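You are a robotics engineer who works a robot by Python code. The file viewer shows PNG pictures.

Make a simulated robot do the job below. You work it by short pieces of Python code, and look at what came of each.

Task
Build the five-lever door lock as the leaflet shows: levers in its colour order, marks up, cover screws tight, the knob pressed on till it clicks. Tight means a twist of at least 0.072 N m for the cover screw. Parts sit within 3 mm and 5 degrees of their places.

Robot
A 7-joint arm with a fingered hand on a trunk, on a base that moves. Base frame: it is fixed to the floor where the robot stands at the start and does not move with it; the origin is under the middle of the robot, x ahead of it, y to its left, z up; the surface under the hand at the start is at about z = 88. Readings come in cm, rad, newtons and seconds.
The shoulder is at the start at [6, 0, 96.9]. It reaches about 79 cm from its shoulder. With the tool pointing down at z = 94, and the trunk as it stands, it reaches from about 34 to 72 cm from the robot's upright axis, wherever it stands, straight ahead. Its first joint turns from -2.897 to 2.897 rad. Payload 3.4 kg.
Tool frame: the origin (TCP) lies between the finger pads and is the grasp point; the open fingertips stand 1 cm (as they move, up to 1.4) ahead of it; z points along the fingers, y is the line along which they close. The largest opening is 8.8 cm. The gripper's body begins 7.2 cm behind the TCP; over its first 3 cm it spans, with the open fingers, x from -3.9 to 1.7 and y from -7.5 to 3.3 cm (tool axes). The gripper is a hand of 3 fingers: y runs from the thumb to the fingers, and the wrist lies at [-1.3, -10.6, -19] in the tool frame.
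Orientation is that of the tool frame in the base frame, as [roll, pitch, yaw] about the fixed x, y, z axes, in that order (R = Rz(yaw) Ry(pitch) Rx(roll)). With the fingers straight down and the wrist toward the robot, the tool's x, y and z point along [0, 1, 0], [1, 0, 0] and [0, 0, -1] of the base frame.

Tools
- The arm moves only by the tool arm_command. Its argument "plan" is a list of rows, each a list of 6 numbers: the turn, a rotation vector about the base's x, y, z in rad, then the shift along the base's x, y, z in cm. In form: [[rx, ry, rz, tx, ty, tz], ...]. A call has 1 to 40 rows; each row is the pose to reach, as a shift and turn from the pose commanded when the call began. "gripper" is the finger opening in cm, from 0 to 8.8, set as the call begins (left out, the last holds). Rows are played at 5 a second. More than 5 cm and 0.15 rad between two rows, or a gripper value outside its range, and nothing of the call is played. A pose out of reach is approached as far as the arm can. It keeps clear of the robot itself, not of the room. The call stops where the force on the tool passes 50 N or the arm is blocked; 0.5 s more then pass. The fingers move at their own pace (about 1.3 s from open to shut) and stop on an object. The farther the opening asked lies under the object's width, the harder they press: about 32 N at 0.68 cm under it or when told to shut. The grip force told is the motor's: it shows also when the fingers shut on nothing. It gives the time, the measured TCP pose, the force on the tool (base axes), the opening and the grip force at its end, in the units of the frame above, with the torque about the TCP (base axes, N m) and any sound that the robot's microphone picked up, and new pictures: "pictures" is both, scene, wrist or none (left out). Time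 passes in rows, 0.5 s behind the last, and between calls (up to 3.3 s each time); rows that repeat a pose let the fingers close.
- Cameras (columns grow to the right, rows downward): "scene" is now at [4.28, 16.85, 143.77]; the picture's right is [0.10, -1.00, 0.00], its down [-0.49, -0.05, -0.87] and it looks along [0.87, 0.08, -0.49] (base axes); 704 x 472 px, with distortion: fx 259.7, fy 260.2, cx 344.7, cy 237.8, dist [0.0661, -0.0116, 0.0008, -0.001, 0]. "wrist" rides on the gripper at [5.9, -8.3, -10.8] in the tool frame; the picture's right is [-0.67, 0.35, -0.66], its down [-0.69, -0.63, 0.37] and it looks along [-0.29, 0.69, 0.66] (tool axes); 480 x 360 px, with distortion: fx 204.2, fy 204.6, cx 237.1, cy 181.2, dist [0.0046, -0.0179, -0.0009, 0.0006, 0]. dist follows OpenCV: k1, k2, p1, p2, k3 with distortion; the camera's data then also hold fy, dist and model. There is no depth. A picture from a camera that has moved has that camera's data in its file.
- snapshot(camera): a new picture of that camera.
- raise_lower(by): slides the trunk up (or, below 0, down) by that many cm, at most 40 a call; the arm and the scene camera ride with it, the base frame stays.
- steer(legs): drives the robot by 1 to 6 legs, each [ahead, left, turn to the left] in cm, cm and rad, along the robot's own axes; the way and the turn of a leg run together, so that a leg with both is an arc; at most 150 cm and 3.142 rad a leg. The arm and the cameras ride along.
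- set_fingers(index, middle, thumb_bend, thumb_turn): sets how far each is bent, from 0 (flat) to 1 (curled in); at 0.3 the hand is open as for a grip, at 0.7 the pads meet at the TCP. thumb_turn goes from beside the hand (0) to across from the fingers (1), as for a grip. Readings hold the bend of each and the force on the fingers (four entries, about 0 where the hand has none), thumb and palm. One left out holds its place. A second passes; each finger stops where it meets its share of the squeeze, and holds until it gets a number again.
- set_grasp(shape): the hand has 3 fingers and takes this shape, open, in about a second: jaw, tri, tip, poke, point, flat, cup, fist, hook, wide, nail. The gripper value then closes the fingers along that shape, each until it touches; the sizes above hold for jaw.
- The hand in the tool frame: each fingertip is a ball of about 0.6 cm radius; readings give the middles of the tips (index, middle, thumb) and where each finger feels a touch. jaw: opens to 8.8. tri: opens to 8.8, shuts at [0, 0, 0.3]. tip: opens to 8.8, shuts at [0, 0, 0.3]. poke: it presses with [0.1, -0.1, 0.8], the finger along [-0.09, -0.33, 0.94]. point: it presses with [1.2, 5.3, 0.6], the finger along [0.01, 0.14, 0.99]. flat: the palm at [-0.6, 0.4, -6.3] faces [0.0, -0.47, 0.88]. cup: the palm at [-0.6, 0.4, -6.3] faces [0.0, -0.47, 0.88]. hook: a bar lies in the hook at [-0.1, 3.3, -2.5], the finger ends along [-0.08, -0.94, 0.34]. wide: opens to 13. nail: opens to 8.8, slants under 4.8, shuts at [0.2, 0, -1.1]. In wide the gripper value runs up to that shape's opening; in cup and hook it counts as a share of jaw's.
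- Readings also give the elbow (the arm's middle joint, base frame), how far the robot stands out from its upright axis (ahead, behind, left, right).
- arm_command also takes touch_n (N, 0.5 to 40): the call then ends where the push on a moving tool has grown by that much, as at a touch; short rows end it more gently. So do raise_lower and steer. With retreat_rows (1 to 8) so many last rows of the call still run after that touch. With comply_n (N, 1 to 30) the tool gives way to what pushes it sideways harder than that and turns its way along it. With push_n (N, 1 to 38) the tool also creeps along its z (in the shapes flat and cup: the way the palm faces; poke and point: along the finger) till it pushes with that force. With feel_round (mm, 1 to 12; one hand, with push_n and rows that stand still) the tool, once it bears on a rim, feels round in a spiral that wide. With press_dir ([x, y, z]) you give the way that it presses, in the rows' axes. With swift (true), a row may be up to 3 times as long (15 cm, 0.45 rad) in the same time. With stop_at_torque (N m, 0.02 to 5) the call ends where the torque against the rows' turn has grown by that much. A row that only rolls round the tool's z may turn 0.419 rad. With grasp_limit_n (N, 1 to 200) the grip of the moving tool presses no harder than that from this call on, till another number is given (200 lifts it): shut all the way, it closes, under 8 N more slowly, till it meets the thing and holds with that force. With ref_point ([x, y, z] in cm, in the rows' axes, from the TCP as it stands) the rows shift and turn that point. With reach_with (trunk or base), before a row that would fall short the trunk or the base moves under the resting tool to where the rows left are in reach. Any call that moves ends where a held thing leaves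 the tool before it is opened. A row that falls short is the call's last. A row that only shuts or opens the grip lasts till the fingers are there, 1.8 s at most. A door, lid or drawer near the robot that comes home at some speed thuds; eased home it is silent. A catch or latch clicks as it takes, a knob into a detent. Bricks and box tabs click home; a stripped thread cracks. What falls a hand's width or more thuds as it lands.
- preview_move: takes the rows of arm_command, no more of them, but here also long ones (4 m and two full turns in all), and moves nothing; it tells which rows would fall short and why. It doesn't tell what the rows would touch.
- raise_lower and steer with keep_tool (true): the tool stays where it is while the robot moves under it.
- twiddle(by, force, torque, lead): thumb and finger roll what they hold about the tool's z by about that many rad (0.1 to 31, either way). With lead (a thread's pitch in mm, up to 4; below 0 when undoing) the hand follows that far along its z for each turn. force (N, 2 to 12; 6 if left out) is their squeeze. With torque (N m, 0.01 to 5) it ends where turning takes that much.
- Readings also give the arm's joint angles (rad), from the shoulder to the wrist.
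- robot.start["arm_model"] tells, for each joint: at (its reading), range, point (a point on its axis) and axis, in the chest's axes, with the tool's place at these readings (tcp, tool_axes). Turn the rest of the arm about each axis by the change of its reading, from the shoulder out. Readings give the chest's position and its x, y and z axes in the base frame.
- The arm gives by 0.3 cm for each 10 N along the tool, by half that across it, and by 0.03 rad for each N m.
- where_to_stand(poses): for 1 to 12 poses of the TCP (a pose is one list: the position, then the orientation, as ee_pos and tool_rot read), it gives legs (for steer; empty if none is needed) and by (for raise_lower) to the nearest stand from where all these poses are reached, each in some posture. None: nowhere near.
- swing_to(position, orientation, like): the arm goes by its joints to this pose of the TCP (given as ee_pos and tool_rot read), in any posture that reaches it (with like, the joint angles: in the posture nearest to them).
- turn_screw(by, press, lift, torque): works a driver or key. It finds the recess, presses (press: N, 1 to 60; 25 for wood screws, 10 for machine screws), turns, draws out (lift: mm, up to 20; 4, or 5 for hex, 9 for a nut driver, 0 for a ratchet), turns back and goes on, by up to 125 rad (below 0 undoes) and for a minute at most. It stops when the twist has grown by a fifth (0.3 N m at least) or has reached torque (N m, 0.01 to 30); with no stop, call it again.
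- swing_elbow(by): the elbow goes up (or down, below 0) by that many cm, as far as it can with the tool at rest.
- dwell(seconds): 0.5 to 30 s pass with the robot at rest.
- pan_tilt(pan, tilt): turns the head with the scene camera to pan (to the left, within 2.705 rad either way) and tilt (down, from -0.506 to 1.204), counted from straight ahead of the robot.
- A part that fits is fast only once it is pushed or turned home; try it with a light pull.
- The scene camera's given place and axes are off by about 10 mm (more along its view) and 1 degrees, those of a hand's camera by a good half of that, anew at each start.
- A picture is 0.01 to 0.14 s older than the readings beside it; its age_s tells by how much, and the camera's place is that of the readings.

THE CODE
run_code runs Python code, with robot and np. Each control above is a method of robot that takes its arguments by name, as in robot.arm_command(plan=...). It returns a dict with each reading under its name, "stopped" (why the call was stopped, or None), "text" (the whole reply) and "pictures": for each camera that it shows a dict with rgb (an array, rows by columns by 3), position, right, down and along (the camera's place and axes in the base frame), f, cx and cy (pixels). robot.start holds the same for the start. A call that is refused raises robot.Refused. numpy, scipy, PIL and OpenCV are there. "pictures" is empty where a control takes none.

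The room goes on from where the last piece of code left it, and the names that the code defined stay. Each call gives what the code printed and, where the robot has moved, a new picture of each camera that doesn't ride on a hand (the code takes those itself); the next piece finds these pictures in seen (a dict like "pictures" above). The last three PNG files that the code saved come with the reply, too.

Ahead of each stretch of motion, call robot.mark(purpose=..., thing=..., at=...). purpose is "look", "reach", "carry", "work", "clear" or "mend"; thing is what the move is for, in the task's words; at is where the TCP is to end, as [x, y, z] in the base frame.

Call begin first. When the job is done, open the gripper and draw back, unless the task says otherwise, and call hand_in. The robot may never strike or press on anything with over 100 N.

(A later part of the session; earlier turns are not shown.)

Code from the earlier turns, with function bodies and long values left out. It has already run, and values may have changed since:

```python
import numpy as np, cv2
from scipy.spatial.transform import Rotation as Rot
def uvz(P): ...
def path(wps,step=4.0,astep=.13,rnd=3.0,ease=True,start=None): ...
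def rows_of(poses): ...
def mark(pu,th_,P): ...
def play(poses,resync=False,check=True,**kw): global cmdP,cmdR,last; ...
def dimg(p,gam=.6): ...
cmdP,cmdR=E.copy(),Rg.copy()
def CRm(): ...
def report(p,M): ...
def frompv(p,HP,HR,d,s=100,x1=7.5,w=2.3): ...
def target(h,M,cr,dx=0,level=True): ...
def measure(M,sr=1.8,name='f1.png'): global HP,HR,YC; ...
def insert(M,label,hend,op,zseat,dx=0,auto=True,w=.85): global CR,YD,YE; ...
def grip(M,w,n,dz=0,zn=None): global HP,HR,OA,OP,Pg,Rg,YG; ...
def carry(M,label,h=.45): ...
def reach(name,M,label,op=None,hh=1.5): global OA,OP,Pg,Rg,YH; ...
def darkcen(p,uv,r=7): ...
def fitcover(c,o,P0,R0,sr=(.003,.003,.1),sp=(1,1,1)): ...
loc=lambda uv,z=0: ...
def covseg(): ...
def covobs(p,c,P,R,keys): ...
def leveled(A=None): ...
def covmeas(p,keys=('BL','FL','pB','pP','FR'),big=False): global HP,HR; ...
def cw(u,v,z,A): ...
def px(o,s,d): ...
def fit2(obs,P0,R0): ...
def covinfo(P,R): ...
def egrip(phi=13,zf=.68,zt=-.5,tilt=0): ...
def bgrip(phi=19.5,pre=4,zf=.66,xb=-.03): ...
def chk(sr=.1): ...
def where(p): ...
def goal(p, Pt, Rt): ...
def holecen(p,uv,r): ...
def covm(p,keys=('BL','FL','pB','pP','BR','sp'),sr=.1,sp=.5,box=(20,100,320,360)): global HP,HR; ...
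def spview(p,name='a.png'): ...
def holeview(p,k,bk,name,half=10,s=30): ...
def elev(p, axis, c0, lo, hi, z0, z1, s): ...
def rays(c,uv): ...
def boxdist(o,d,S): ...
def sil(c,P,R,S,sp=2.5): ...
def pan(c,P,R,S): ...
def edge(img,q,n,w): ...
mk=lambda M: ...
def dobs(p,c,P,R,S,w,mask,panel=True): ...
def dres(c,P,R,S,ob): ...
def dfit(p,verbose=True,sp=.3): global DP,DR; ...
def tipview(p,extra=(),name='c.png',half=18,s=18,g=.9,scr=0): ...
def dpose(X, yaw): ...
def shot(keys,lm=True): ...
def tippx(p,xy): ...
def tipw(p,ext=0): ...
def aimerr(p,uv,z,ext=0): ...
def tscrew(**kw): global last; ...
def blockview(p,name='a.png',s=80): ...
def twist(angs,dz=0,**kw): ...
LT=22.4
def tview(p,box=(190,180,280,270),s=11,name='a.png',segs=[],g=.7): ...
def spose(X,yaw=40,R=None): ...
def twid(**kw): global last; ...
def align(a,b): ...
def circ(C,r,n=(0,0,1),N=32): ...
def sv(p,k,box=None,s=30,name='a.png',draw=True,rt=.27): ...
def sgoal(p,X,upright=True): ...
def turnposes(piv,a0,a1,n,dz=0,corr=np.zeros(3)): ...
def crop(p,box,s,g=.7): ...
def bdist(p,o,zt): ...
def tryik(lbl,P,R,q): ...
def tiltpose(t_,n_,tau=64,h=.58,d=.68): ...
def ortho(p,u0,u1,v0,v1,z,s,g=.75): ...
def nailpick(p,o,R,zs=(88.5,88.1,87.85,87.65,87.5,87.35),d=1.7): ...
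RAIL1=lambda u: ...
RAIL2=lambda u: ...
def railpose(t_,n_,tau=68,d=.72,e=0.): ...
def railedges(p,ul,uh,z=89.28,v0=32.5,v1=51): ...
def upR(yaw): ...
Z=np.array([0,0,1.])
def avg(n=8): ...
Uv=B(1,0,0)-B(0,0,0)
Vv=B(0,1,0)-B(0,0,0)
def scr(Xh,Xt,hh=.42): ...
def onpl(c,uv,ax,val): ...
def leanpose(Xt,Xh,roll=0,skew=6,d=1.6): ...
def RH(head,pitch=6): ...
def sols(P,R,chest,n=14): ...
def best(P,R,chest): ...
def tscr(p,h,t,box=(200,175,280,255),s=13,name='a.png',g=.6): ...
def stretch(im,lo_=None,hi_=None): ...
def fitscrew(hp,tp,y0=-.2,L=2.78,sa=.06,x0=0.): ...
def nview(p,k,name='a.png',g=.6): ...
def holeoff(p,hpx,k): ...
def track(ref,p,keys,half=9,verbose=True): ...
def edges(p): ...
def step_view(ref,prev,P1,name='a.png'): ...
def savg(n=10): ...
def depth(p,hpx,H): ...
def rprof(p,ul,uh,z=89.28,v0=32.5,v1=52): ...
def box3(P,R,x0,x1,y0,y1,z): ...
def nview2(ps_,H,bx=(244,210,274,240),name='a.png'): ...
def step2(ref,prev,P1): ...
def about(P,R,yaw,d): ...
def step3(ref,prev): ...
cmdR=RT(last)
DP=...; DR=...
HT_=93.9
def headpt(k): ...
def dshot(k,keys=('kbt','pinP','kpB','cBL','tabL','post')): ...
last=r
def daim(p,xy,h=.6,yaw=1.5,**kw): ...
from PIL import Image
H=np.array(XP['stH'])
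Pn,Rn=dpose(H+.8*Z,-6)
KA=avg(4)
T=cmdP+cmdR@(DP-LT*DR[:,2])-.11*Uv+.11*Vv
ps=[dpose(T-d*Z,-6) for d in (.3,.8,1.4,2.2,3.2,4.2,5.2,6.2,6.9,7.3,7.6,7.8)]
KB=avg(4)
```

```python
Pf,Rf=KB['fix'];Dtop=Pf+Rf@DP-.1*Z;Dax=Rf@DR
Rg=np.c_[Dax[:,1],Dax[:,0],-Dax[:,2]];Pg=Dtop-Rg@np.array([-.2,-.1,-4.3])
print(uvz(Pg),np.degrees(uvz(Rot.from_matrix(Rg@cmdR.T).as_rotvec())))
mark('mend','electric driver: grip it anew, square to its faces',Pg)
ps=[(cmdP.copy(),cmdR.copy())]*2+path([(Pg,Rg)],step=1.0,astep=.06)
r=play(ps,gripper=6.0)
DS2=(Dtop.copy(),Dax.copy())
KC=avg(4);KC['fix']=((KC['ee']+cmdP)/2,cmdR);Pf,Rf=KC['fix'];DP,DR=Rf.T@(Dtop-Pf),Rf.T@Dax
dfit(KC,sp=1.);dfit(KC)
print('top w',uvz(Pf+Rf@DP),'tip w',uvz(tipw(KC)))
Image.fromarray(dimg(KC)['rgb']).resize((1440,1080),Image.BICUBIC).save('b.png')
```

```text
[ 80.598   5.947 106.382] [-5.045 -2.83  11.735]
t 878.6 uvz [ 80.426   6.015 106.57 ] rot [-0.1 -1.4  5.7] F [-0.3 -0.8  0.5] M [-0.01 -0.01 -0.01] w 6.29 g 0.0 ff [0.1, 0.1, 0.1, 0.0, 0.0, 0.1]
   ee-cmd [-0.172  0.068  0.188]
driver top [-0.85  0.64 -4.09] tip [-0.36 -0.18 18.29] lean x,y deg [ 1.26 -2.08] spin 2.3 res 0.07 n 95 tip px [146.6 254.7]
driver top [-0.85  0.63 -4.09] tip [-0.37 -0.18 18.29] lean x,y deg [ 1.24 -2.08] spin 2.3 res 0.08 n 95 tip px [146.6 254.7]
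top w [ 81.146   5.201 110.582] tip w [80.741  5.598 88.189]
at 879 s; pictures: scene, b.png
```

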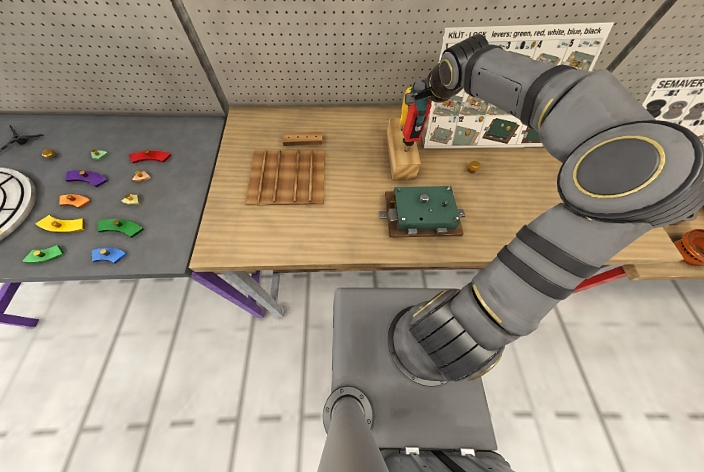

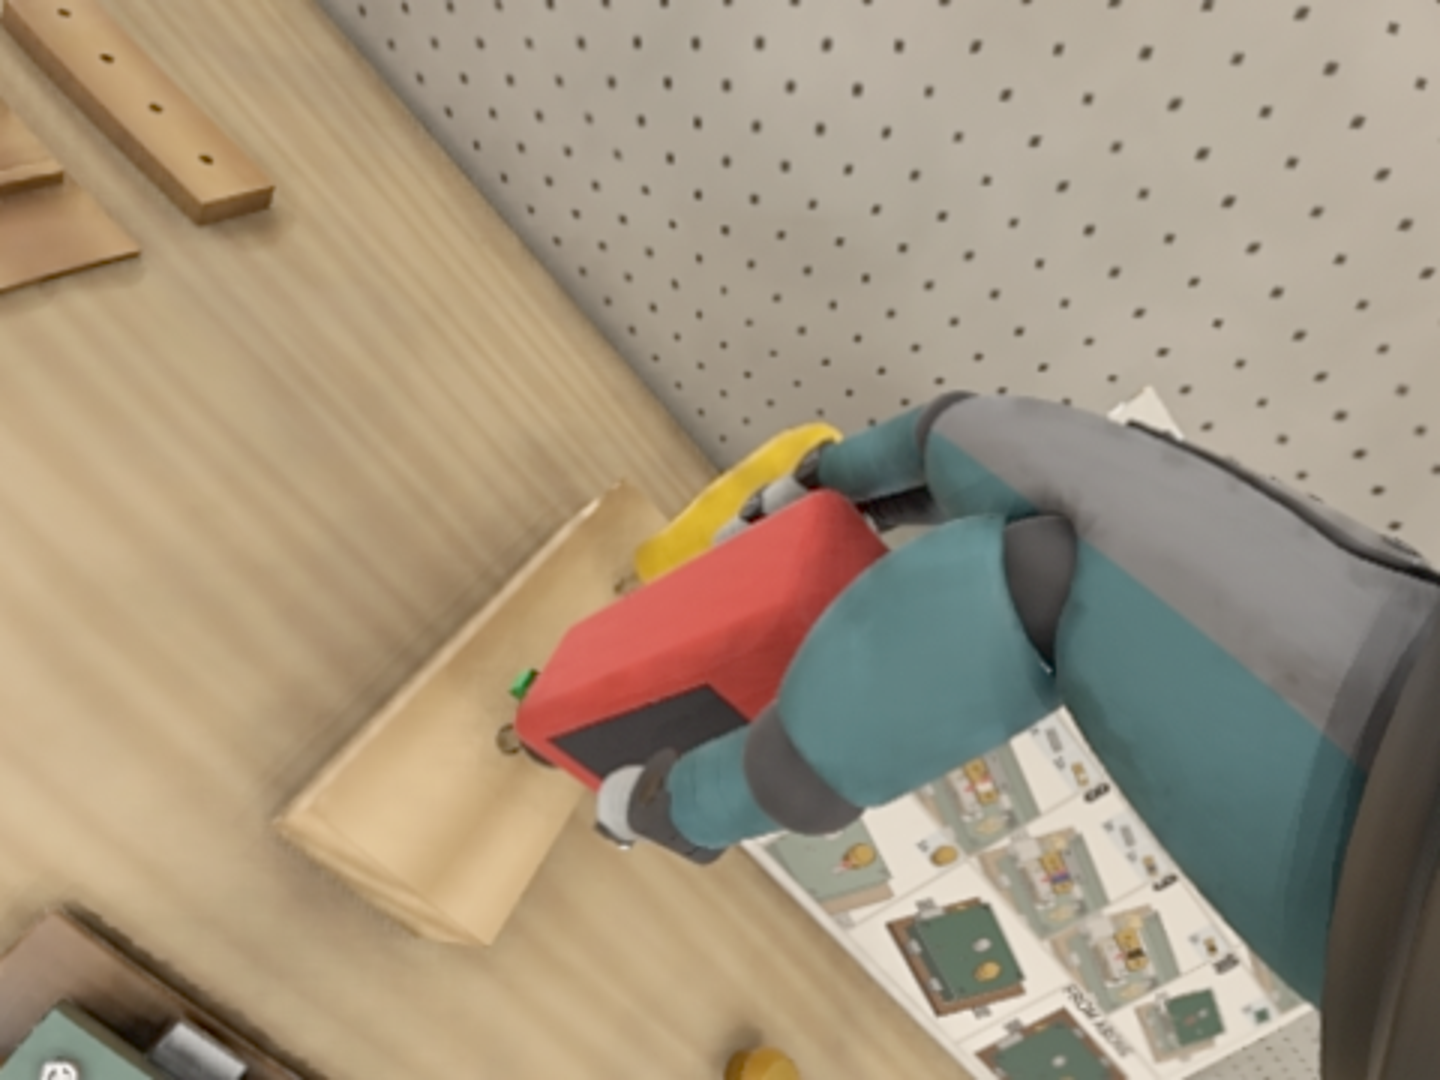

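```python
Pf,Rf=KC['fix'];Dtop=Pf+Rf@DP;Dax=Rf@DR
Rg=np.c_[Dax[:,1],Dax[:,0],-Dax[:,2]];Pg=Dtop-Rg@np.array([-.2,-.1,-4.3])
print(uvz(Pg),np.degrees(uvz(Rot.from_matrix(Rg@cmdR.T).as_rotvec())))
r=play(path([(Pg,Rg)],step=.5,astep=.04,ease=False))
r=play([(Pg,Rg)]*2,gripper=0,grasp_limit_n=22)
KD=avg(4);KD['fix']=((KD['ee']+cmdP)/2,cmdR);Pf,Rf=KD['fix'];DP,DR=Rf.T@(Dtop-Pf),Rf.T@Dax
dfit(KD,sp=1.);dfit(KD)
print('top w',uvz(Pf+Rf@DP),'tip w',uvz(tipw(KD)),last['fingertips'])
for nm,t in zip(['index','middle','thumb'],last['touch']):
    print(nm,np.round(DR.T@(np.array(t)-DP),2))
```

```text
[ 81.139   5.489 106.286] [1.018 2.174 2.268]
t 879.4 uvz [ 81.013   5.658 106.47 ] rot [1.3 0.8 8.1] F [-0.2 -0.8 -0.1] M [ 0.01 -0.01 -0.02] w 6.29 g 0.1 ff [0.0, 0.1, 0.0, 0.0, 0.0, 0.0]
   ee-cmd [-0.126  0.169  0.184]
t 881.5 uvz [ 81.036   5.614 106.45 ] rot [1.4 0.7 8.1] F [-0.1  1.4  0.6] M [ 0.01 -0.03  0.  ] w 3.16 g 21.8 ff [14.1, 7.7, 0.1, 0.0, 21.4, 0.0]
   > mean force: [0.23, 0.33, 0.23]
   > touch: [[0.5, 1.69, 0.28], [-0.84, 1.58, 0.23], [0.03, -2.52, 0.27]]
   ee-cmd [-0.103  0.124  0.164]
driver top [-0.15 -0.86 -4.26] tip [-0.32  0.2  18.12] lean x,y deg [-0.44  2.72] spin -0.4 res 0.09 n 118 tip px [148.7 251.8]
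driver top [-0.15 -0.87 -4.26] tip [-0.32  0.21 18.11] lean x,y deg [-0.42  2.76] spin -0.4 res 0.10 n 118 tip px [148.7 251.7]
top w [ 80.325   5.205 110.638] tip w [81.014  5.588 88.252] [[0.55, 1.95, 0.26], [-0.87, 2.05, 0.31], [0.07, -2.8, 0.34]]
index [ 2.33  0.7  -4.65]
middle [ 2.23 -0.64 -4.61]
thumb [-1.87  0.2  -4.44]
at 882 s; pictures: scene
```

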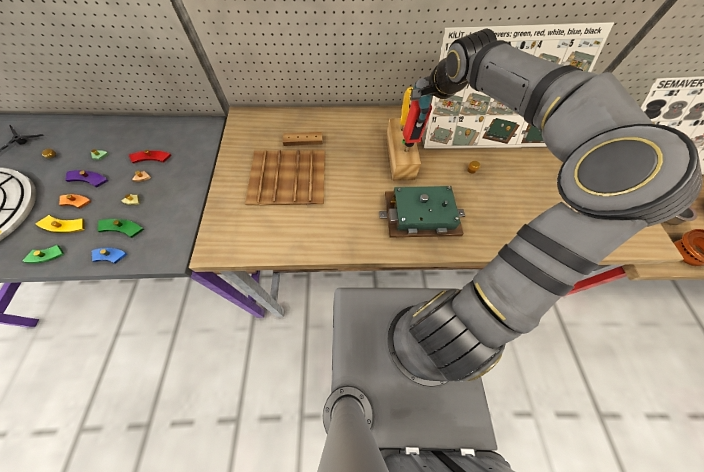

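```python
T0=cmdP+cmdR@(DP-LT*DR[:,2]);ax=cmdR@DR[:,2]
Hh=np.array([H[0],H[1],96.6])
Pn,Rn=dpose(headpt('kFL')+.9*Z,1.5)
mark('carry','electric driver to the front-left cover screw',Pn)
W1=(cmdP+ax*5.0,cmdR.copy())
W2=dpose(Hh+(T0+ax*6.7-H)*[1,1,0]*.5,7)
W3=dpose(headpt('kFL')+2.0*Z+2*Uv,1.5)
ps=path([W1,W2],step=2.0,ease=False)
ps+=path([W3,(Pn,Rn)],step=3.6,rnd=1.5,start=ps[-1])
print([uvz(P+R@(DP-LT*DR[:,2])).round(1).tolist() for P,R in ps])
r=play(ps)
p=KE=dshot('kFL')
print(last['fingertips'],last['joint angles'])
```

```text
[[81.0, 5.5, 89.9], [81.0, 5.5, 91.6], [81.0, 5.5, 93.2], [80.9, 5.5, 94.9], [80.8, 5.5, 96.6], [79.1, 5.8, 96.5], [76.0, 6.2, 96.4], [72.9, 6.7, 96.3], [69.8, 7.1, 96.2], [66.7, 7.6, 96.1], [63.5, 8.0, 96.0], [60.4, 8.5, 95.9], [58.7, 8.5, 95.2], [58.0, 8.5, 94.8]]
t 885.2 uvz [ 58.565   8.784 113.08 ] rot [0.2 2.8 1.8] F [ 0.4 -0.7 -2.6] M [ 0.   -0.04 -0.01] w 3.03 g 22.1 ff [14.0, 8.1, 0.0, 0.0, 21.8, 0.1]
   > touch: [[0.49, 1.7, 0.27], [-0.89, 1.79, 0.32], [0.05, -2.48, 0.39]]
   ee-cmd [-0.118  0.053  0.176]
driver top [-0.18 -0.8  -4.22] tip [-0.25 -0.01 18.17] lean x,y deg [-0.19  2.01] spin -0.7 res 0.10 n 119 tip px [147.1 253. ]
[[0.55, 1.95, 0.26], [-0.87, 2.05, 0.31], [0.07, -2.8, 0.34]] [2.178, 0.747, 2.494, 2.293, -0.723, 0.963, 0.56]
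at 885 s; pictures: scene, g.png, c.png
```

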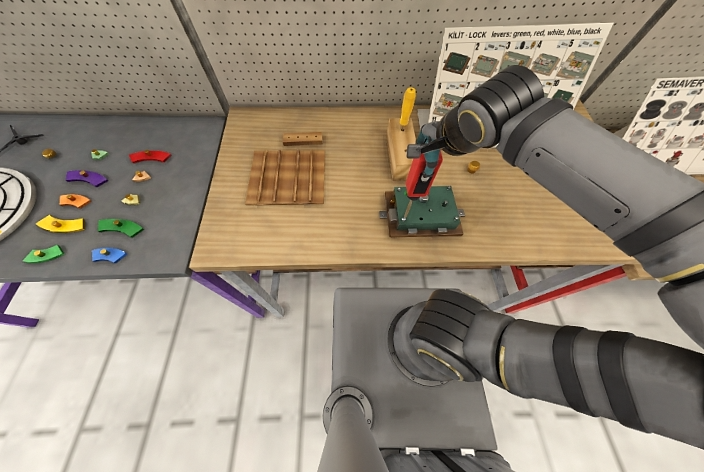

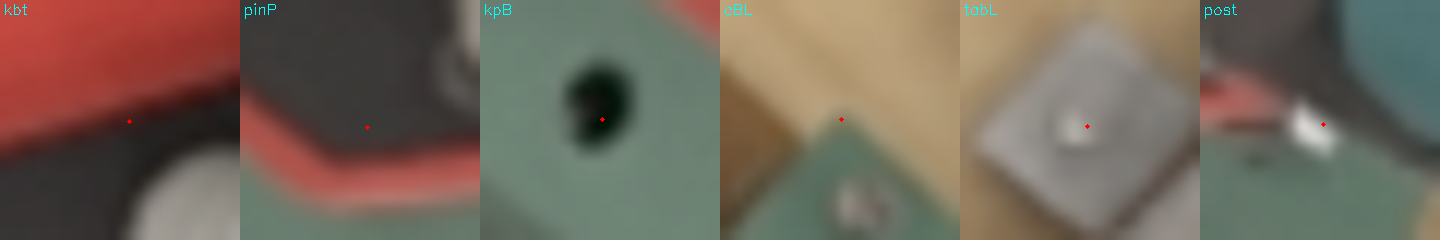

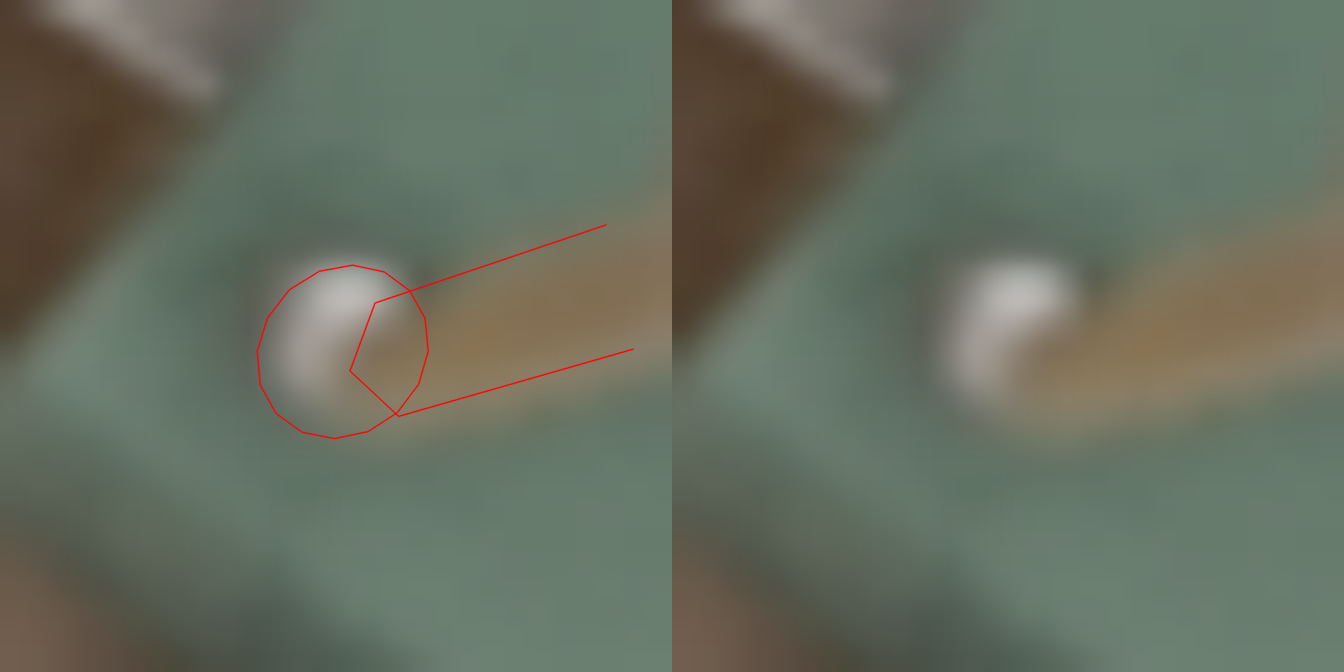

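```python
e=aimerr(KE,tippx(KE,(345,340)),HT_)
e=aimerr(KE,tippx(KE,(353,325)),HT_)
print(uvz(headpt('kFL')))
q=avg(16);q['fix']=KE['fix'];q['drv']=KE['drv'];tipview(q,extra=[(headpt('kFL'),.46)],half=20,s=17,g=.8)
```

```text
tip [57.739  8.614 94.847] target [58.075  8.561 93.9  ] tip-target [-0.336  0.054  0.947] driver lean uv deg [-0.8  0.2]
tip [57.739  8.614 94.847] target [58.16   8.578 93.9  ] tip-target [-0.421  0.036  0.947] driver lean uv deg [-0.8  0.2]
[58.025  8.531 93.9  ]
at 885 s; pictures: c.png
```

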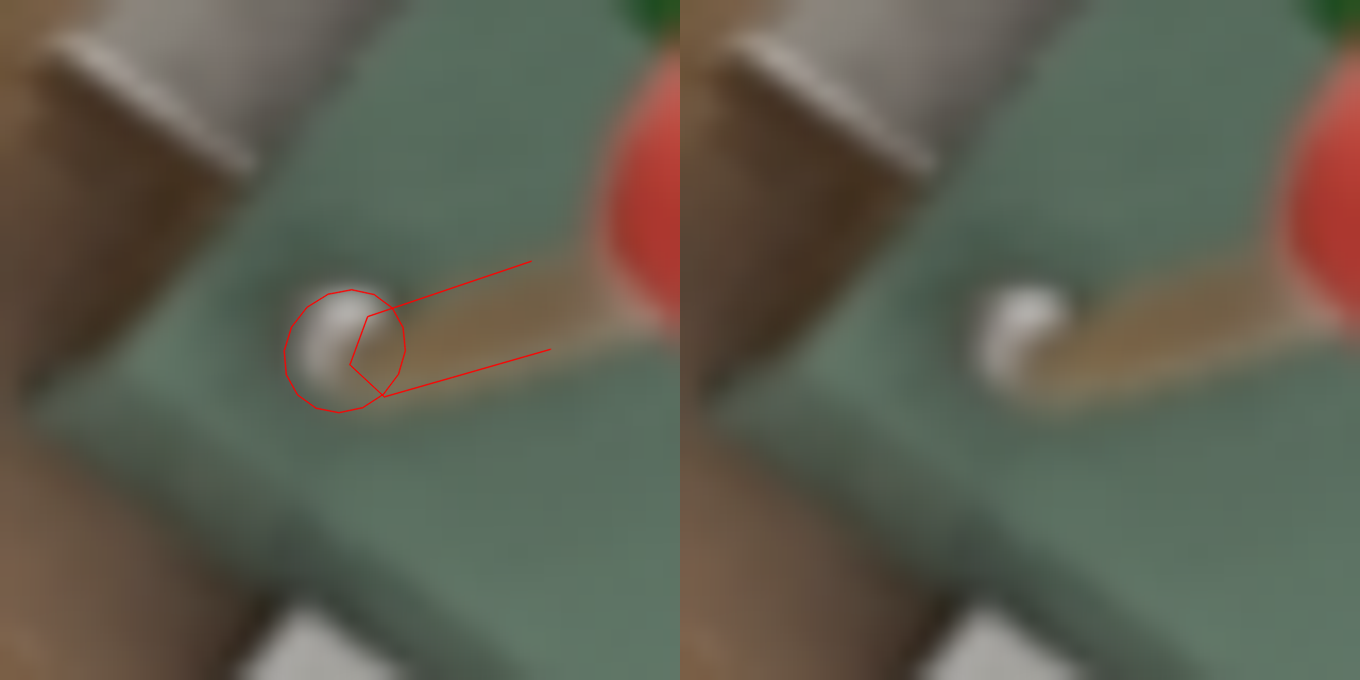

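```python
KE['_t']=((KE['_t'][0]),24,672)
daim(KE,(352,327),h=.55)
p=KF=dshot('kFL')
```

```text
tip [57.739  8.614 94.847] target [58.149  8.575 93.9  ] tip-target [-0.41   0.039  0.947] driver lean uv deg [-0.8  0.2]
t 886.1 uvz [ 58.746   8.833 112.69 ] rot [0.3 2.  1.6] F [ 0.2  0.5 -3.3] M [ 0.01 -0.05  0.02] w 3.03 g 21.7 ff [14.0, 8.1, 0.0, 0.0, 22.0, 0.0]
   > touch: [[0.47, 1.67, 0.26], [-0.9, 1.72, 0.25], [-0.02, -2.55, 0.3]]
   ee-cmd [-0.107  0.072  0.174]
driver top [-0.2  -0.78 -4.21] tip [-0.22 -0.05 18.18] lean x,y deg [-0.06  1.87] spin -0.6 res 0.10 n 119 tip px [146.7 253.1]
at 886 s; pictures: scene, g.png, c.png
```

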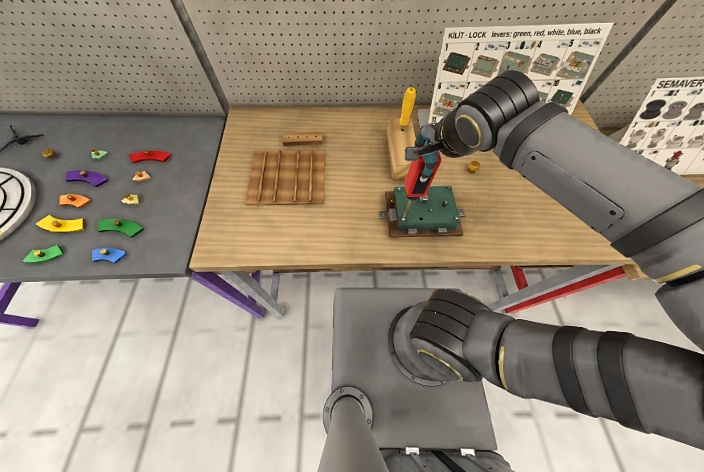

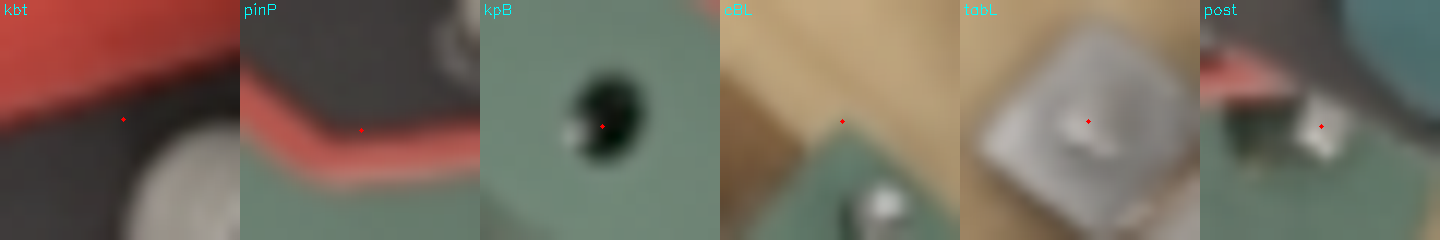

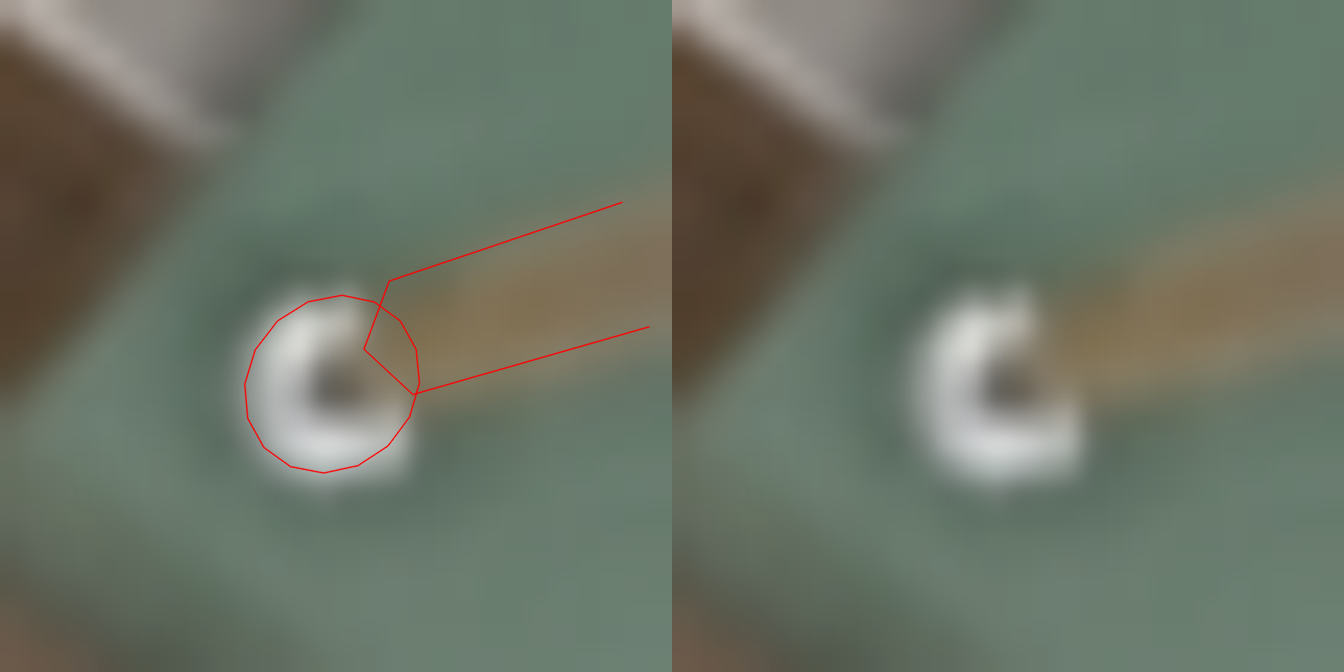

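```python
e=aimerr(KF,tippx(KF,(333,388)),HT_)
e2=aimerr(KF,tippx(KF,(340,376)),HT_)
if np.linalg.norm(e2[:2])<.15:
    mark('work','front-left cover screw: drive it tight',cmdP-1.4*Z)
    tscrew(by=60,press=10,lift=6)
    p=KG=dshot('kFL')
    print(last['fingertips'],last['joint angles'],'tip',uvz(tipw(KG)))
```

```text
tip [58.118  8.619 94.439] target [58.007  8.512 93.9  ] tip-target [0.111 0.107 0.539] driver lean uv deg [-0.2  0.1]
tip [58.118  8.619 94.439] target [58.076  8.523 93.9  ] tip-target [0.042 0.096 0.539] driver lean uv deg [-0.2  0.1]
t 946.0 uvz [ 58.701   8.861 110.25 ] rot [0.4 1.3 2.1] F [ 0.1  0.7 -4.8] M [-0.02  0.01  0.05] w 3.07 g 22.1 ff [13.8, 8.3, 0.0, 0.1, 22.0, 0.0]
   > touch: [[0.54, 1.58, 0.35], [-1.03, 1.92, 0.36], [-0.33, -2.56, 0.22]]
   > turned: 0.0
   > stopped: the bit climbs out: the screw is home, or wants a harder push
TEXT: ['finger forces: [13.8, 8.3, 0.0, 0.1, 22.0, 0.0]', 'fingertips: [[0.45, 1.91, 0.3], [-0.85, 2.25, 0.46], [-0.42, -2.9, 0.23]]', 'touch: [[0.54, 1.58, 0.35], [-1.03, 1.92, 0.36], [-0.33, -2.56, 0.22]]', 'turned: 0.0', 'stopped: the bit climbs out: the screw is home, or wants a harder push']
driver top [ 0.17 -0.81 -5.03] tip [-0.48 -0.1  17.35] lean x,y deg [-1.66  1.8 ] spin 11.9 res 0.08 n 114 tip px [150.3 253.8]
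[[0.45, 1.91, 0.3], [-0.85, 2.25, 0.46], [-0.42, -2.9, 0.23]] [2.161, 0.77, 2.445, 2.388, -0.817, 0.874, 0.632] tip [58.219  8.485 92.908]
at 946 s; pictures: scene, g.png, c.png
```

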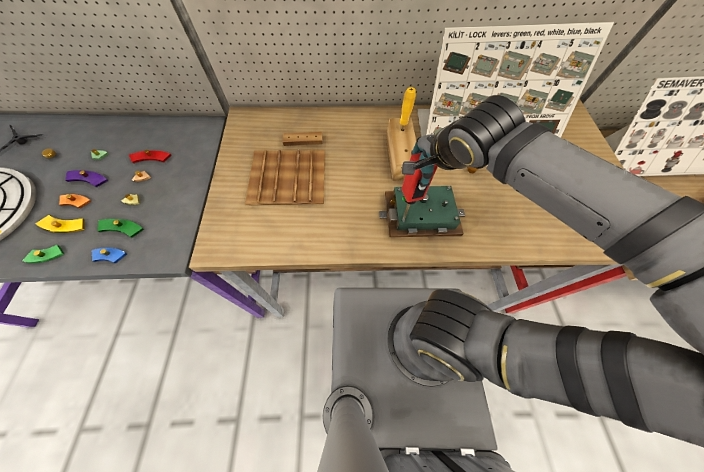

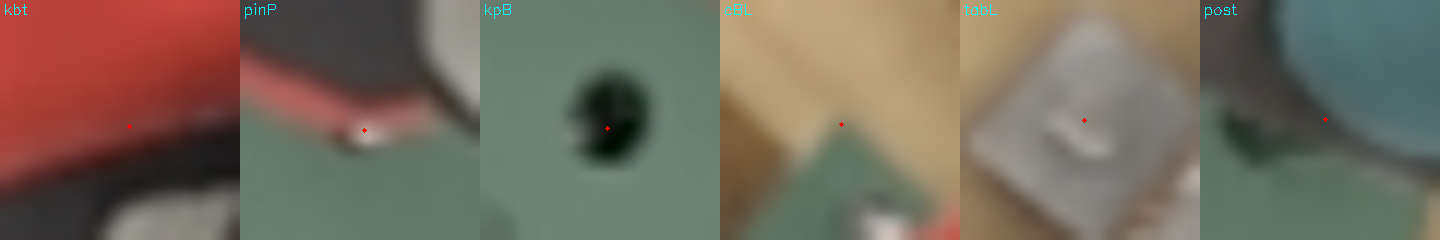

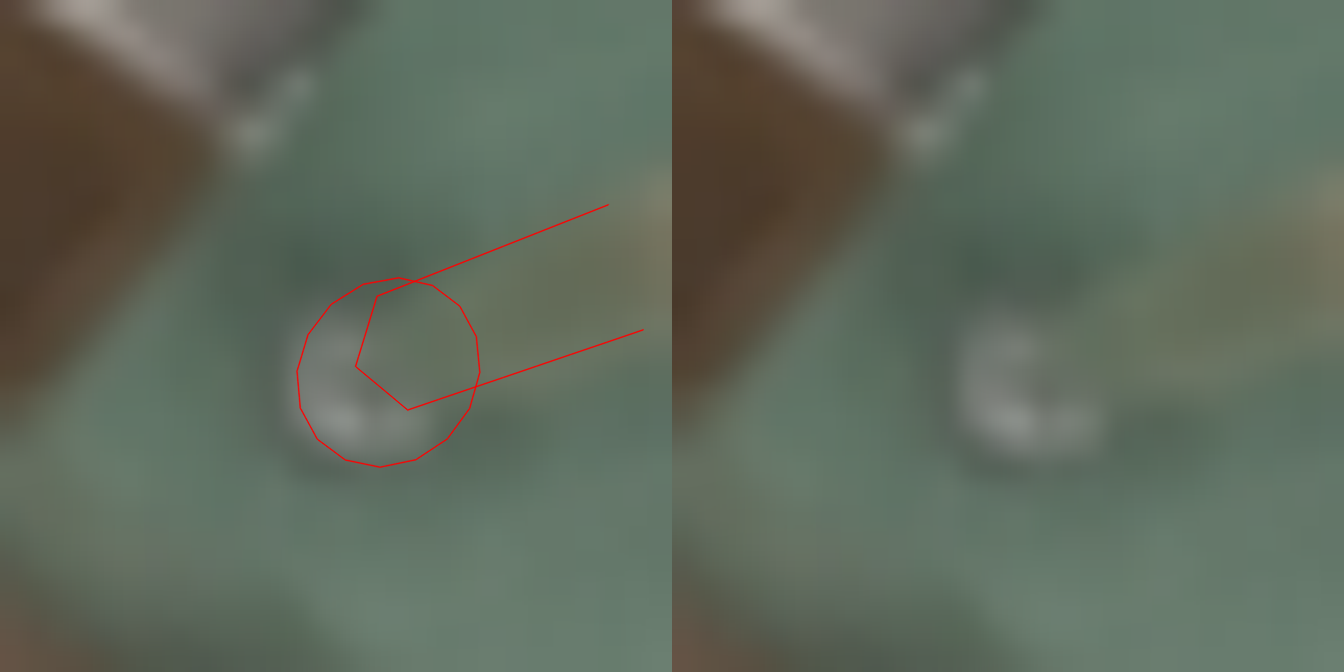

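```python
print(last['text'])
rs=[robot.snapshot(camera='wrist') for i in range(6)]
print(rs[0].keys())
for r_ in rs: print(r_.get('wrist_torque'),r_.get('ft_force'),r_.get('time_s'))
for nm,t in zip(['index','middle','thumb'],last['touch']):
    print(nm,np.round(DR.T@(np.array(t)-DP),2))
```

```text
time_s: 946.0
ee_pos: [56.27, 18.92, 110.25]
tool_rot: [-3.119, -0.007, 1.782]
ft_force: [0.0, 0.7, -4.8]
wrist_torque: [-0.02, 0.01, 0.05]
width: 3.07
grip_force: 22.1
shape: jaw
bend: [0.58, 0.55, 0.6, 1.0]
finger forces: [13.8, 8.3, 0.0, 0.1, 22.0, 0.0]
fingertips: [[0.45, 1.91, 0.3], [-0.85, 2.25, 0.46], [-0.42, -2.9, 0.23]]
touch: [[0.54, 1.58, 0.35], [-1.03, 1.92, 0.36], [-0.33, -2.56, 0.22]]
joint angles: [2.161, 0.77, 2.445, 2.388, -0.817, 0.874, 0.632]
elbow: [21.58, -3.21, 131.36]
trunk travel left (down, up): [-58.2, 0.8]
robot x, y, heading: [20.29, 11.36, 0.167]
stands out: [41.9, 27.5, 27.5, 27.0]
chest position: [20.28, 11.45, 110.83]
chest axes: [[0.9858, 0.1678, 0.0005], [-0.1678, 0.9858, -0.0003], [-0.0005, 0.0002, 1.0]]
head pan, tilt: [0.002, 1.1]
turned: 0.0
stopped: the bit climbs out: the screw is home, or wants a harder push
dict_keys(['stopped', 'text', 'taken', 'pictures'])
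None None None
None None None
None None None
None None None
None None None
None None None
index [ 2.28  0.06 -5.44]
middle [ 2.29 -1.54 -5.51]
thumb [-1.95  0.05 -5.21]
at 946 s; pictures: none, as the robot has not moved
```

```python
mark('work','front-left cover screw: check its twist by hand',cmdP)
Pb,Rb=cmdP.copy(),cmdR.copy()
r=twist([0,0,0]+list(-1.2*np.arange(1,13)),push_n=10,stop_at_torque=.10)
print(r['text'])
p=KH=dshot('kFL');print('tip',uvz(tipw(KH)))
```

```text
t 947.3 uvz [ 58.722   8.868 110.2  ] rot [0.5 1.2 2.6] F [0.2 0.2 0.1] M [0.03 0.05 0.12] w 3.08 g 22.1 ff [13.8, 9.0, 0.0, 0.0, 22.9, 0.0]
   > touch: [[0.5, 1.55, 0.35], [-0.98, 1.92, 0.45], [-0.48, -2.44, 0.17]]
   > stopped in row 5: the torque grew by the amount asked
   ee-cmd [0. 0. 0.]
time_s: 947.3
ee_pos: [56.29, 18.93, 110.2]
tool_rot: [-3.121, -0.01, 1.79]
ft_force: [0.2, 0.2, 0.1]
wrist_torque: [0.02, 0.05, 0.12]
width: 3.08
grip_force: 22.1
shape: jaw
bend: [0.58, 0.55, 0.6, 1.0]
finger forces: [13.8, 9.0, 0.0, 0.0, 22.9, 0.0]
fingertips: [[0.45, 1.91, 0.3], [-0.85, 2.25, 0.46], [-0.42, -2.9, 0.23]]
touch: [[0.5, 1.55, 0.35], [-0.98, 1.92, 0.45], [-0.48, -2.44, 0.17]]
joint angles: [2.157, 0.777, 2.44, 2.391, -0.822, 0.869, 0.627]
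elbow: [22.07, -3.31, 131.24]
joints allow a turn about the tool's z of: [3.316, -3.491]
trunk travel left (down, up): [-58.2, 0.8]
robot x, y, heading: [20.29, 11.36, 0.167]
stands out: [41.9, 27.5, 27.5, 27.0]
chest position: [20.26, 11.45, 110.82]
chest axes: [[0.9858, 0.1678, 0.0007], [-0.1678, 0.9858, -0.0003], [-0.0007, 0.0002, 1.0]]
head pan, tilt: [0.002, 1.1]
stopped in row 5: the torque grew by the amount asked; the commanded pose is now the measured one
driver top [ 0.15 -0.78 -5.08] tip [-0.5 -0.2 17.3] lean x,y deg [-1.65  1.49] spin 12.8 res 0.12 n 113 tip px [150.1 254.5]
tip [58.182  8.521 92.899]
at 947 s; pictures: scene, g.png, c.png
```

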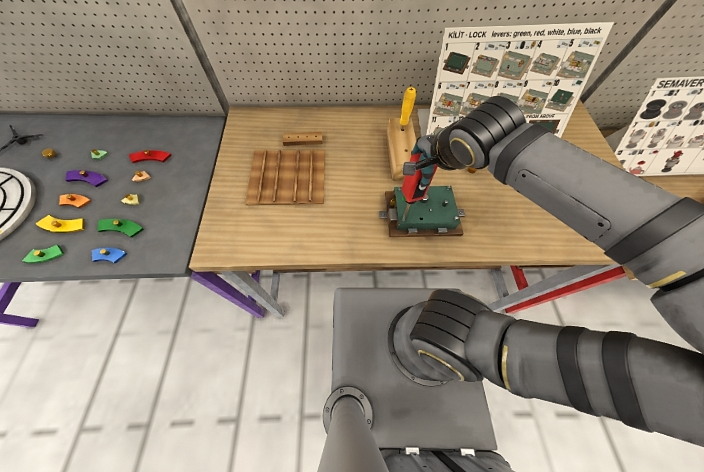

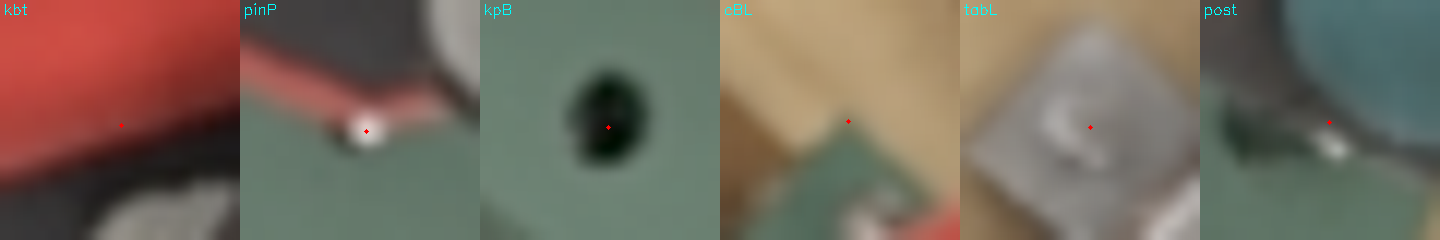

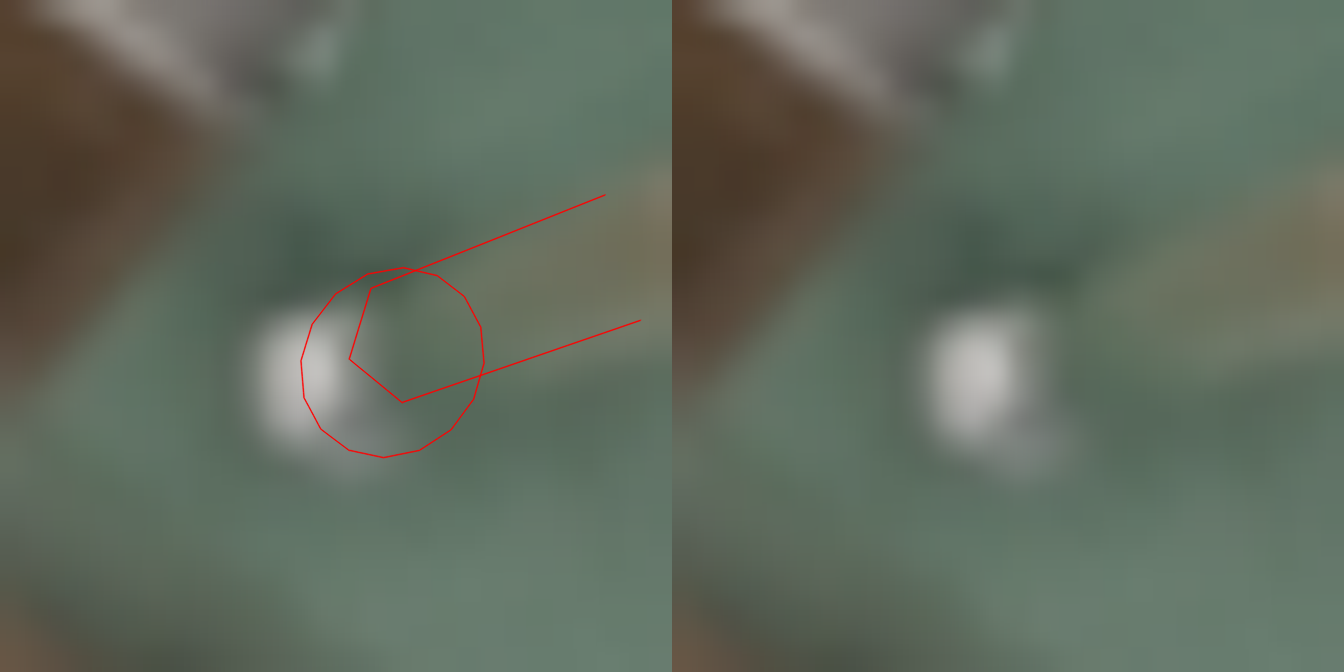

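```python
T0=cmdP+cmdR@(DP-LT*DR[:,2])
def rotup(a,dz):
    D=Rot.from_rotvec(Z*np.radians(a)).as_matrix();return (T0+D@(cmdP-T0)+Z*dz,D@cmdR)
ps=[rotup(1.5,.25),rotup(2.5,.8),rotup(2.5,1.7)]
Pn,Rn=dpose(headpt('kFR')+.85*Z,1.5)
W1=dpose(headpt('kFL')+1.7*Z-1.5*Vv,3);W2=dpose(headpt('kFR')+1.6*Z+1.5*Vv,1.5)
ps+=path([W1,W2,(Pn,Rn)],step=3.2,rnd=1.2,start=ps[-1])
print([uvz(P+R@(DP-LT*DR[:,2])).round(1).tolist() for P,R in ps])
pv=robot.preview_move(plan=rows_of(ps));print(pv['text'])
if 'every row is in reach' in pv['text']:
    mark('carry','electric driver to the front-right cover screw',Pn)
    r=play(ps)
    p=KI=dshot('kFR',keys=('kpB','kFL','tabL','tabR','cBL','pinP'))
    print(last['fingertips'],last['joint angles'])
```

```text
[[58.2, 8.5, 93.1], [58.2, 8.5, 93.7], [58.2, 8.5, 94.6], [58.1, 7.5, 95.3], [58.1, 4.9, 95.6], [58.1, 2.3, 95.6], [58.2, -0.4, 95.5], [58.2, -3.1, 95.5], [58.2, -4.6, 95.1], [58.2, -5.2, 94.8]]
every row is in reach
fingertips at the last pose, as now bent (base frame): [[60.6, 6.0, 111.7], [61.3, 4.7, 111.5], [56.1, 4.2, 111.9]]
t 949.7 uvz [ 58.837  -5.277 111.84 ] rot [1.7 1.3 1.2] F [-0.2  0.4 -3.8] M [ 0.03 -0.01  0.04] w 3.04 g 21.6 ff [13.1, 8.3, 0.1, 0.1, 21.5, 0.0]
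   > touch: [[0.48, 1.55, 0.26], [-1.01, 1.94, 0.36], [-0.32, -2.51, 0.18]]
   ee-cmd [-0.047 -0.059 -0.21 ]
driver top [ 0.21 -0.78 -5.02] tip [-0.48 -0.14 17.36] lean x,y deg [-1.76  1.64] spin 10.3 res 0.08 n 113 tip px [150.1 254. ]
[[0.45, 1.91, 0.3], [-1.01, 2.18, 0.4], [-0.28, -2.95, 0.15]] [2.201, 0.99, 2.162, 2.183, -0.855, 1.019, 0.197]
at 950 s; pictures: scene, g.png, c.png
```

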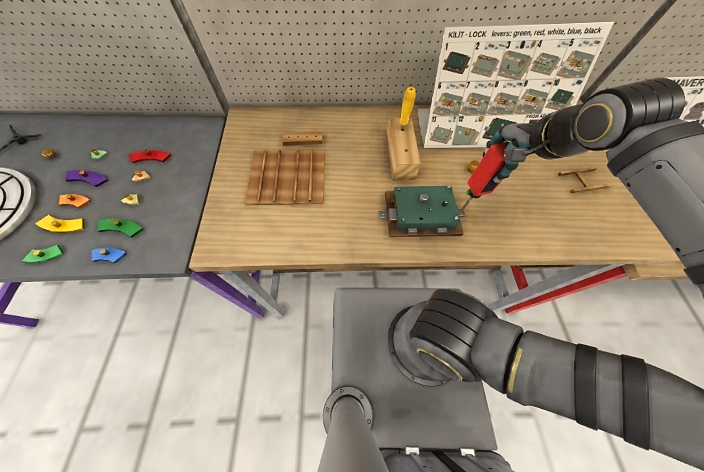

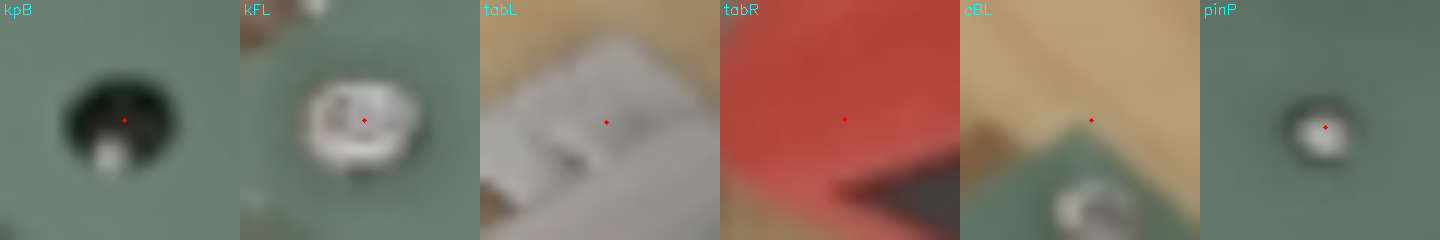

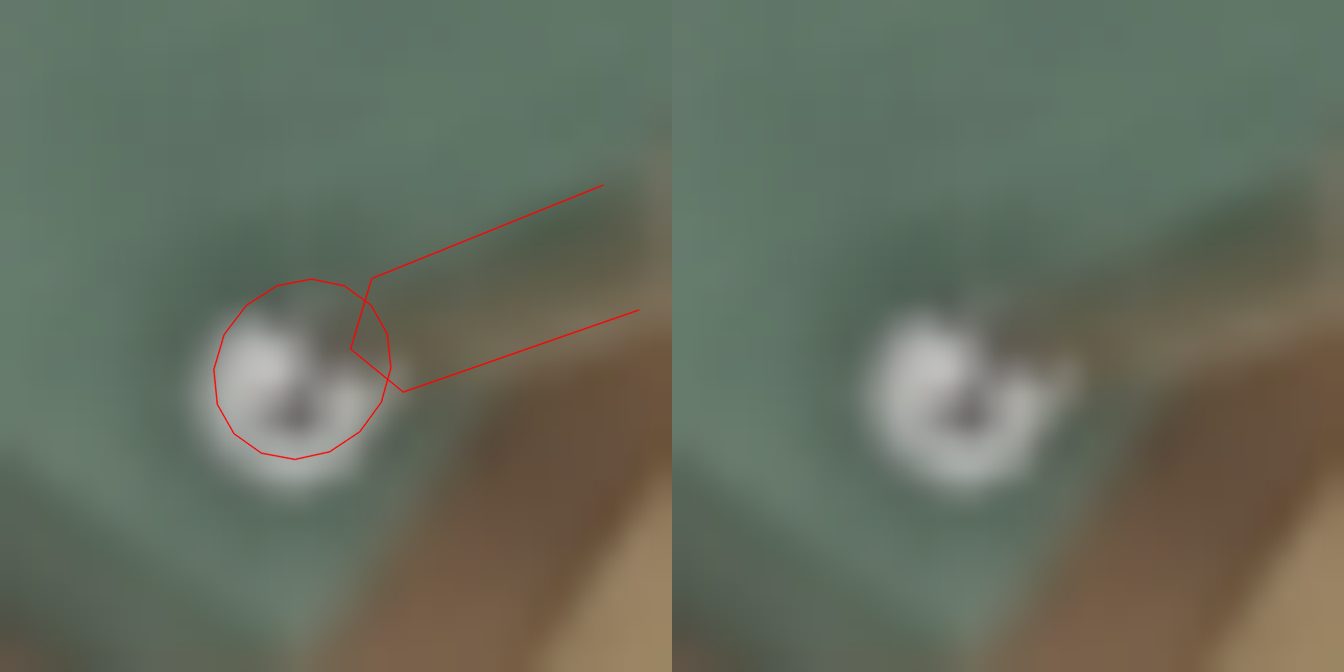

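```python
e=aimerr(KI,tippx(KI,(295,390)),HT_)
e=aimerr(KI,tippx(KI,(305,384)),HT_)
print(uvz(headpt('kFR')))
Image.fromarray(dimg(KI)['rgb']).resize((1440,1080),Image.BICUBIC).save('b.png')
```

```text
tip [58.27  -5.245 94.591] target [58.128 -5.271 93.9  ] tip-target [0.142 0.026 0.691] driver lean uv deg [ 0.2 -0.1]
tip [58.27  -5.245 94.591] target [58.181 -5.294 93.9  ] tip-target [0.089 0.049 0.691] driver lean uv deg [ 0.2 -0.1]
[58.236 -5.232 93.9  ]
at 950 s; pictures: b.png
```

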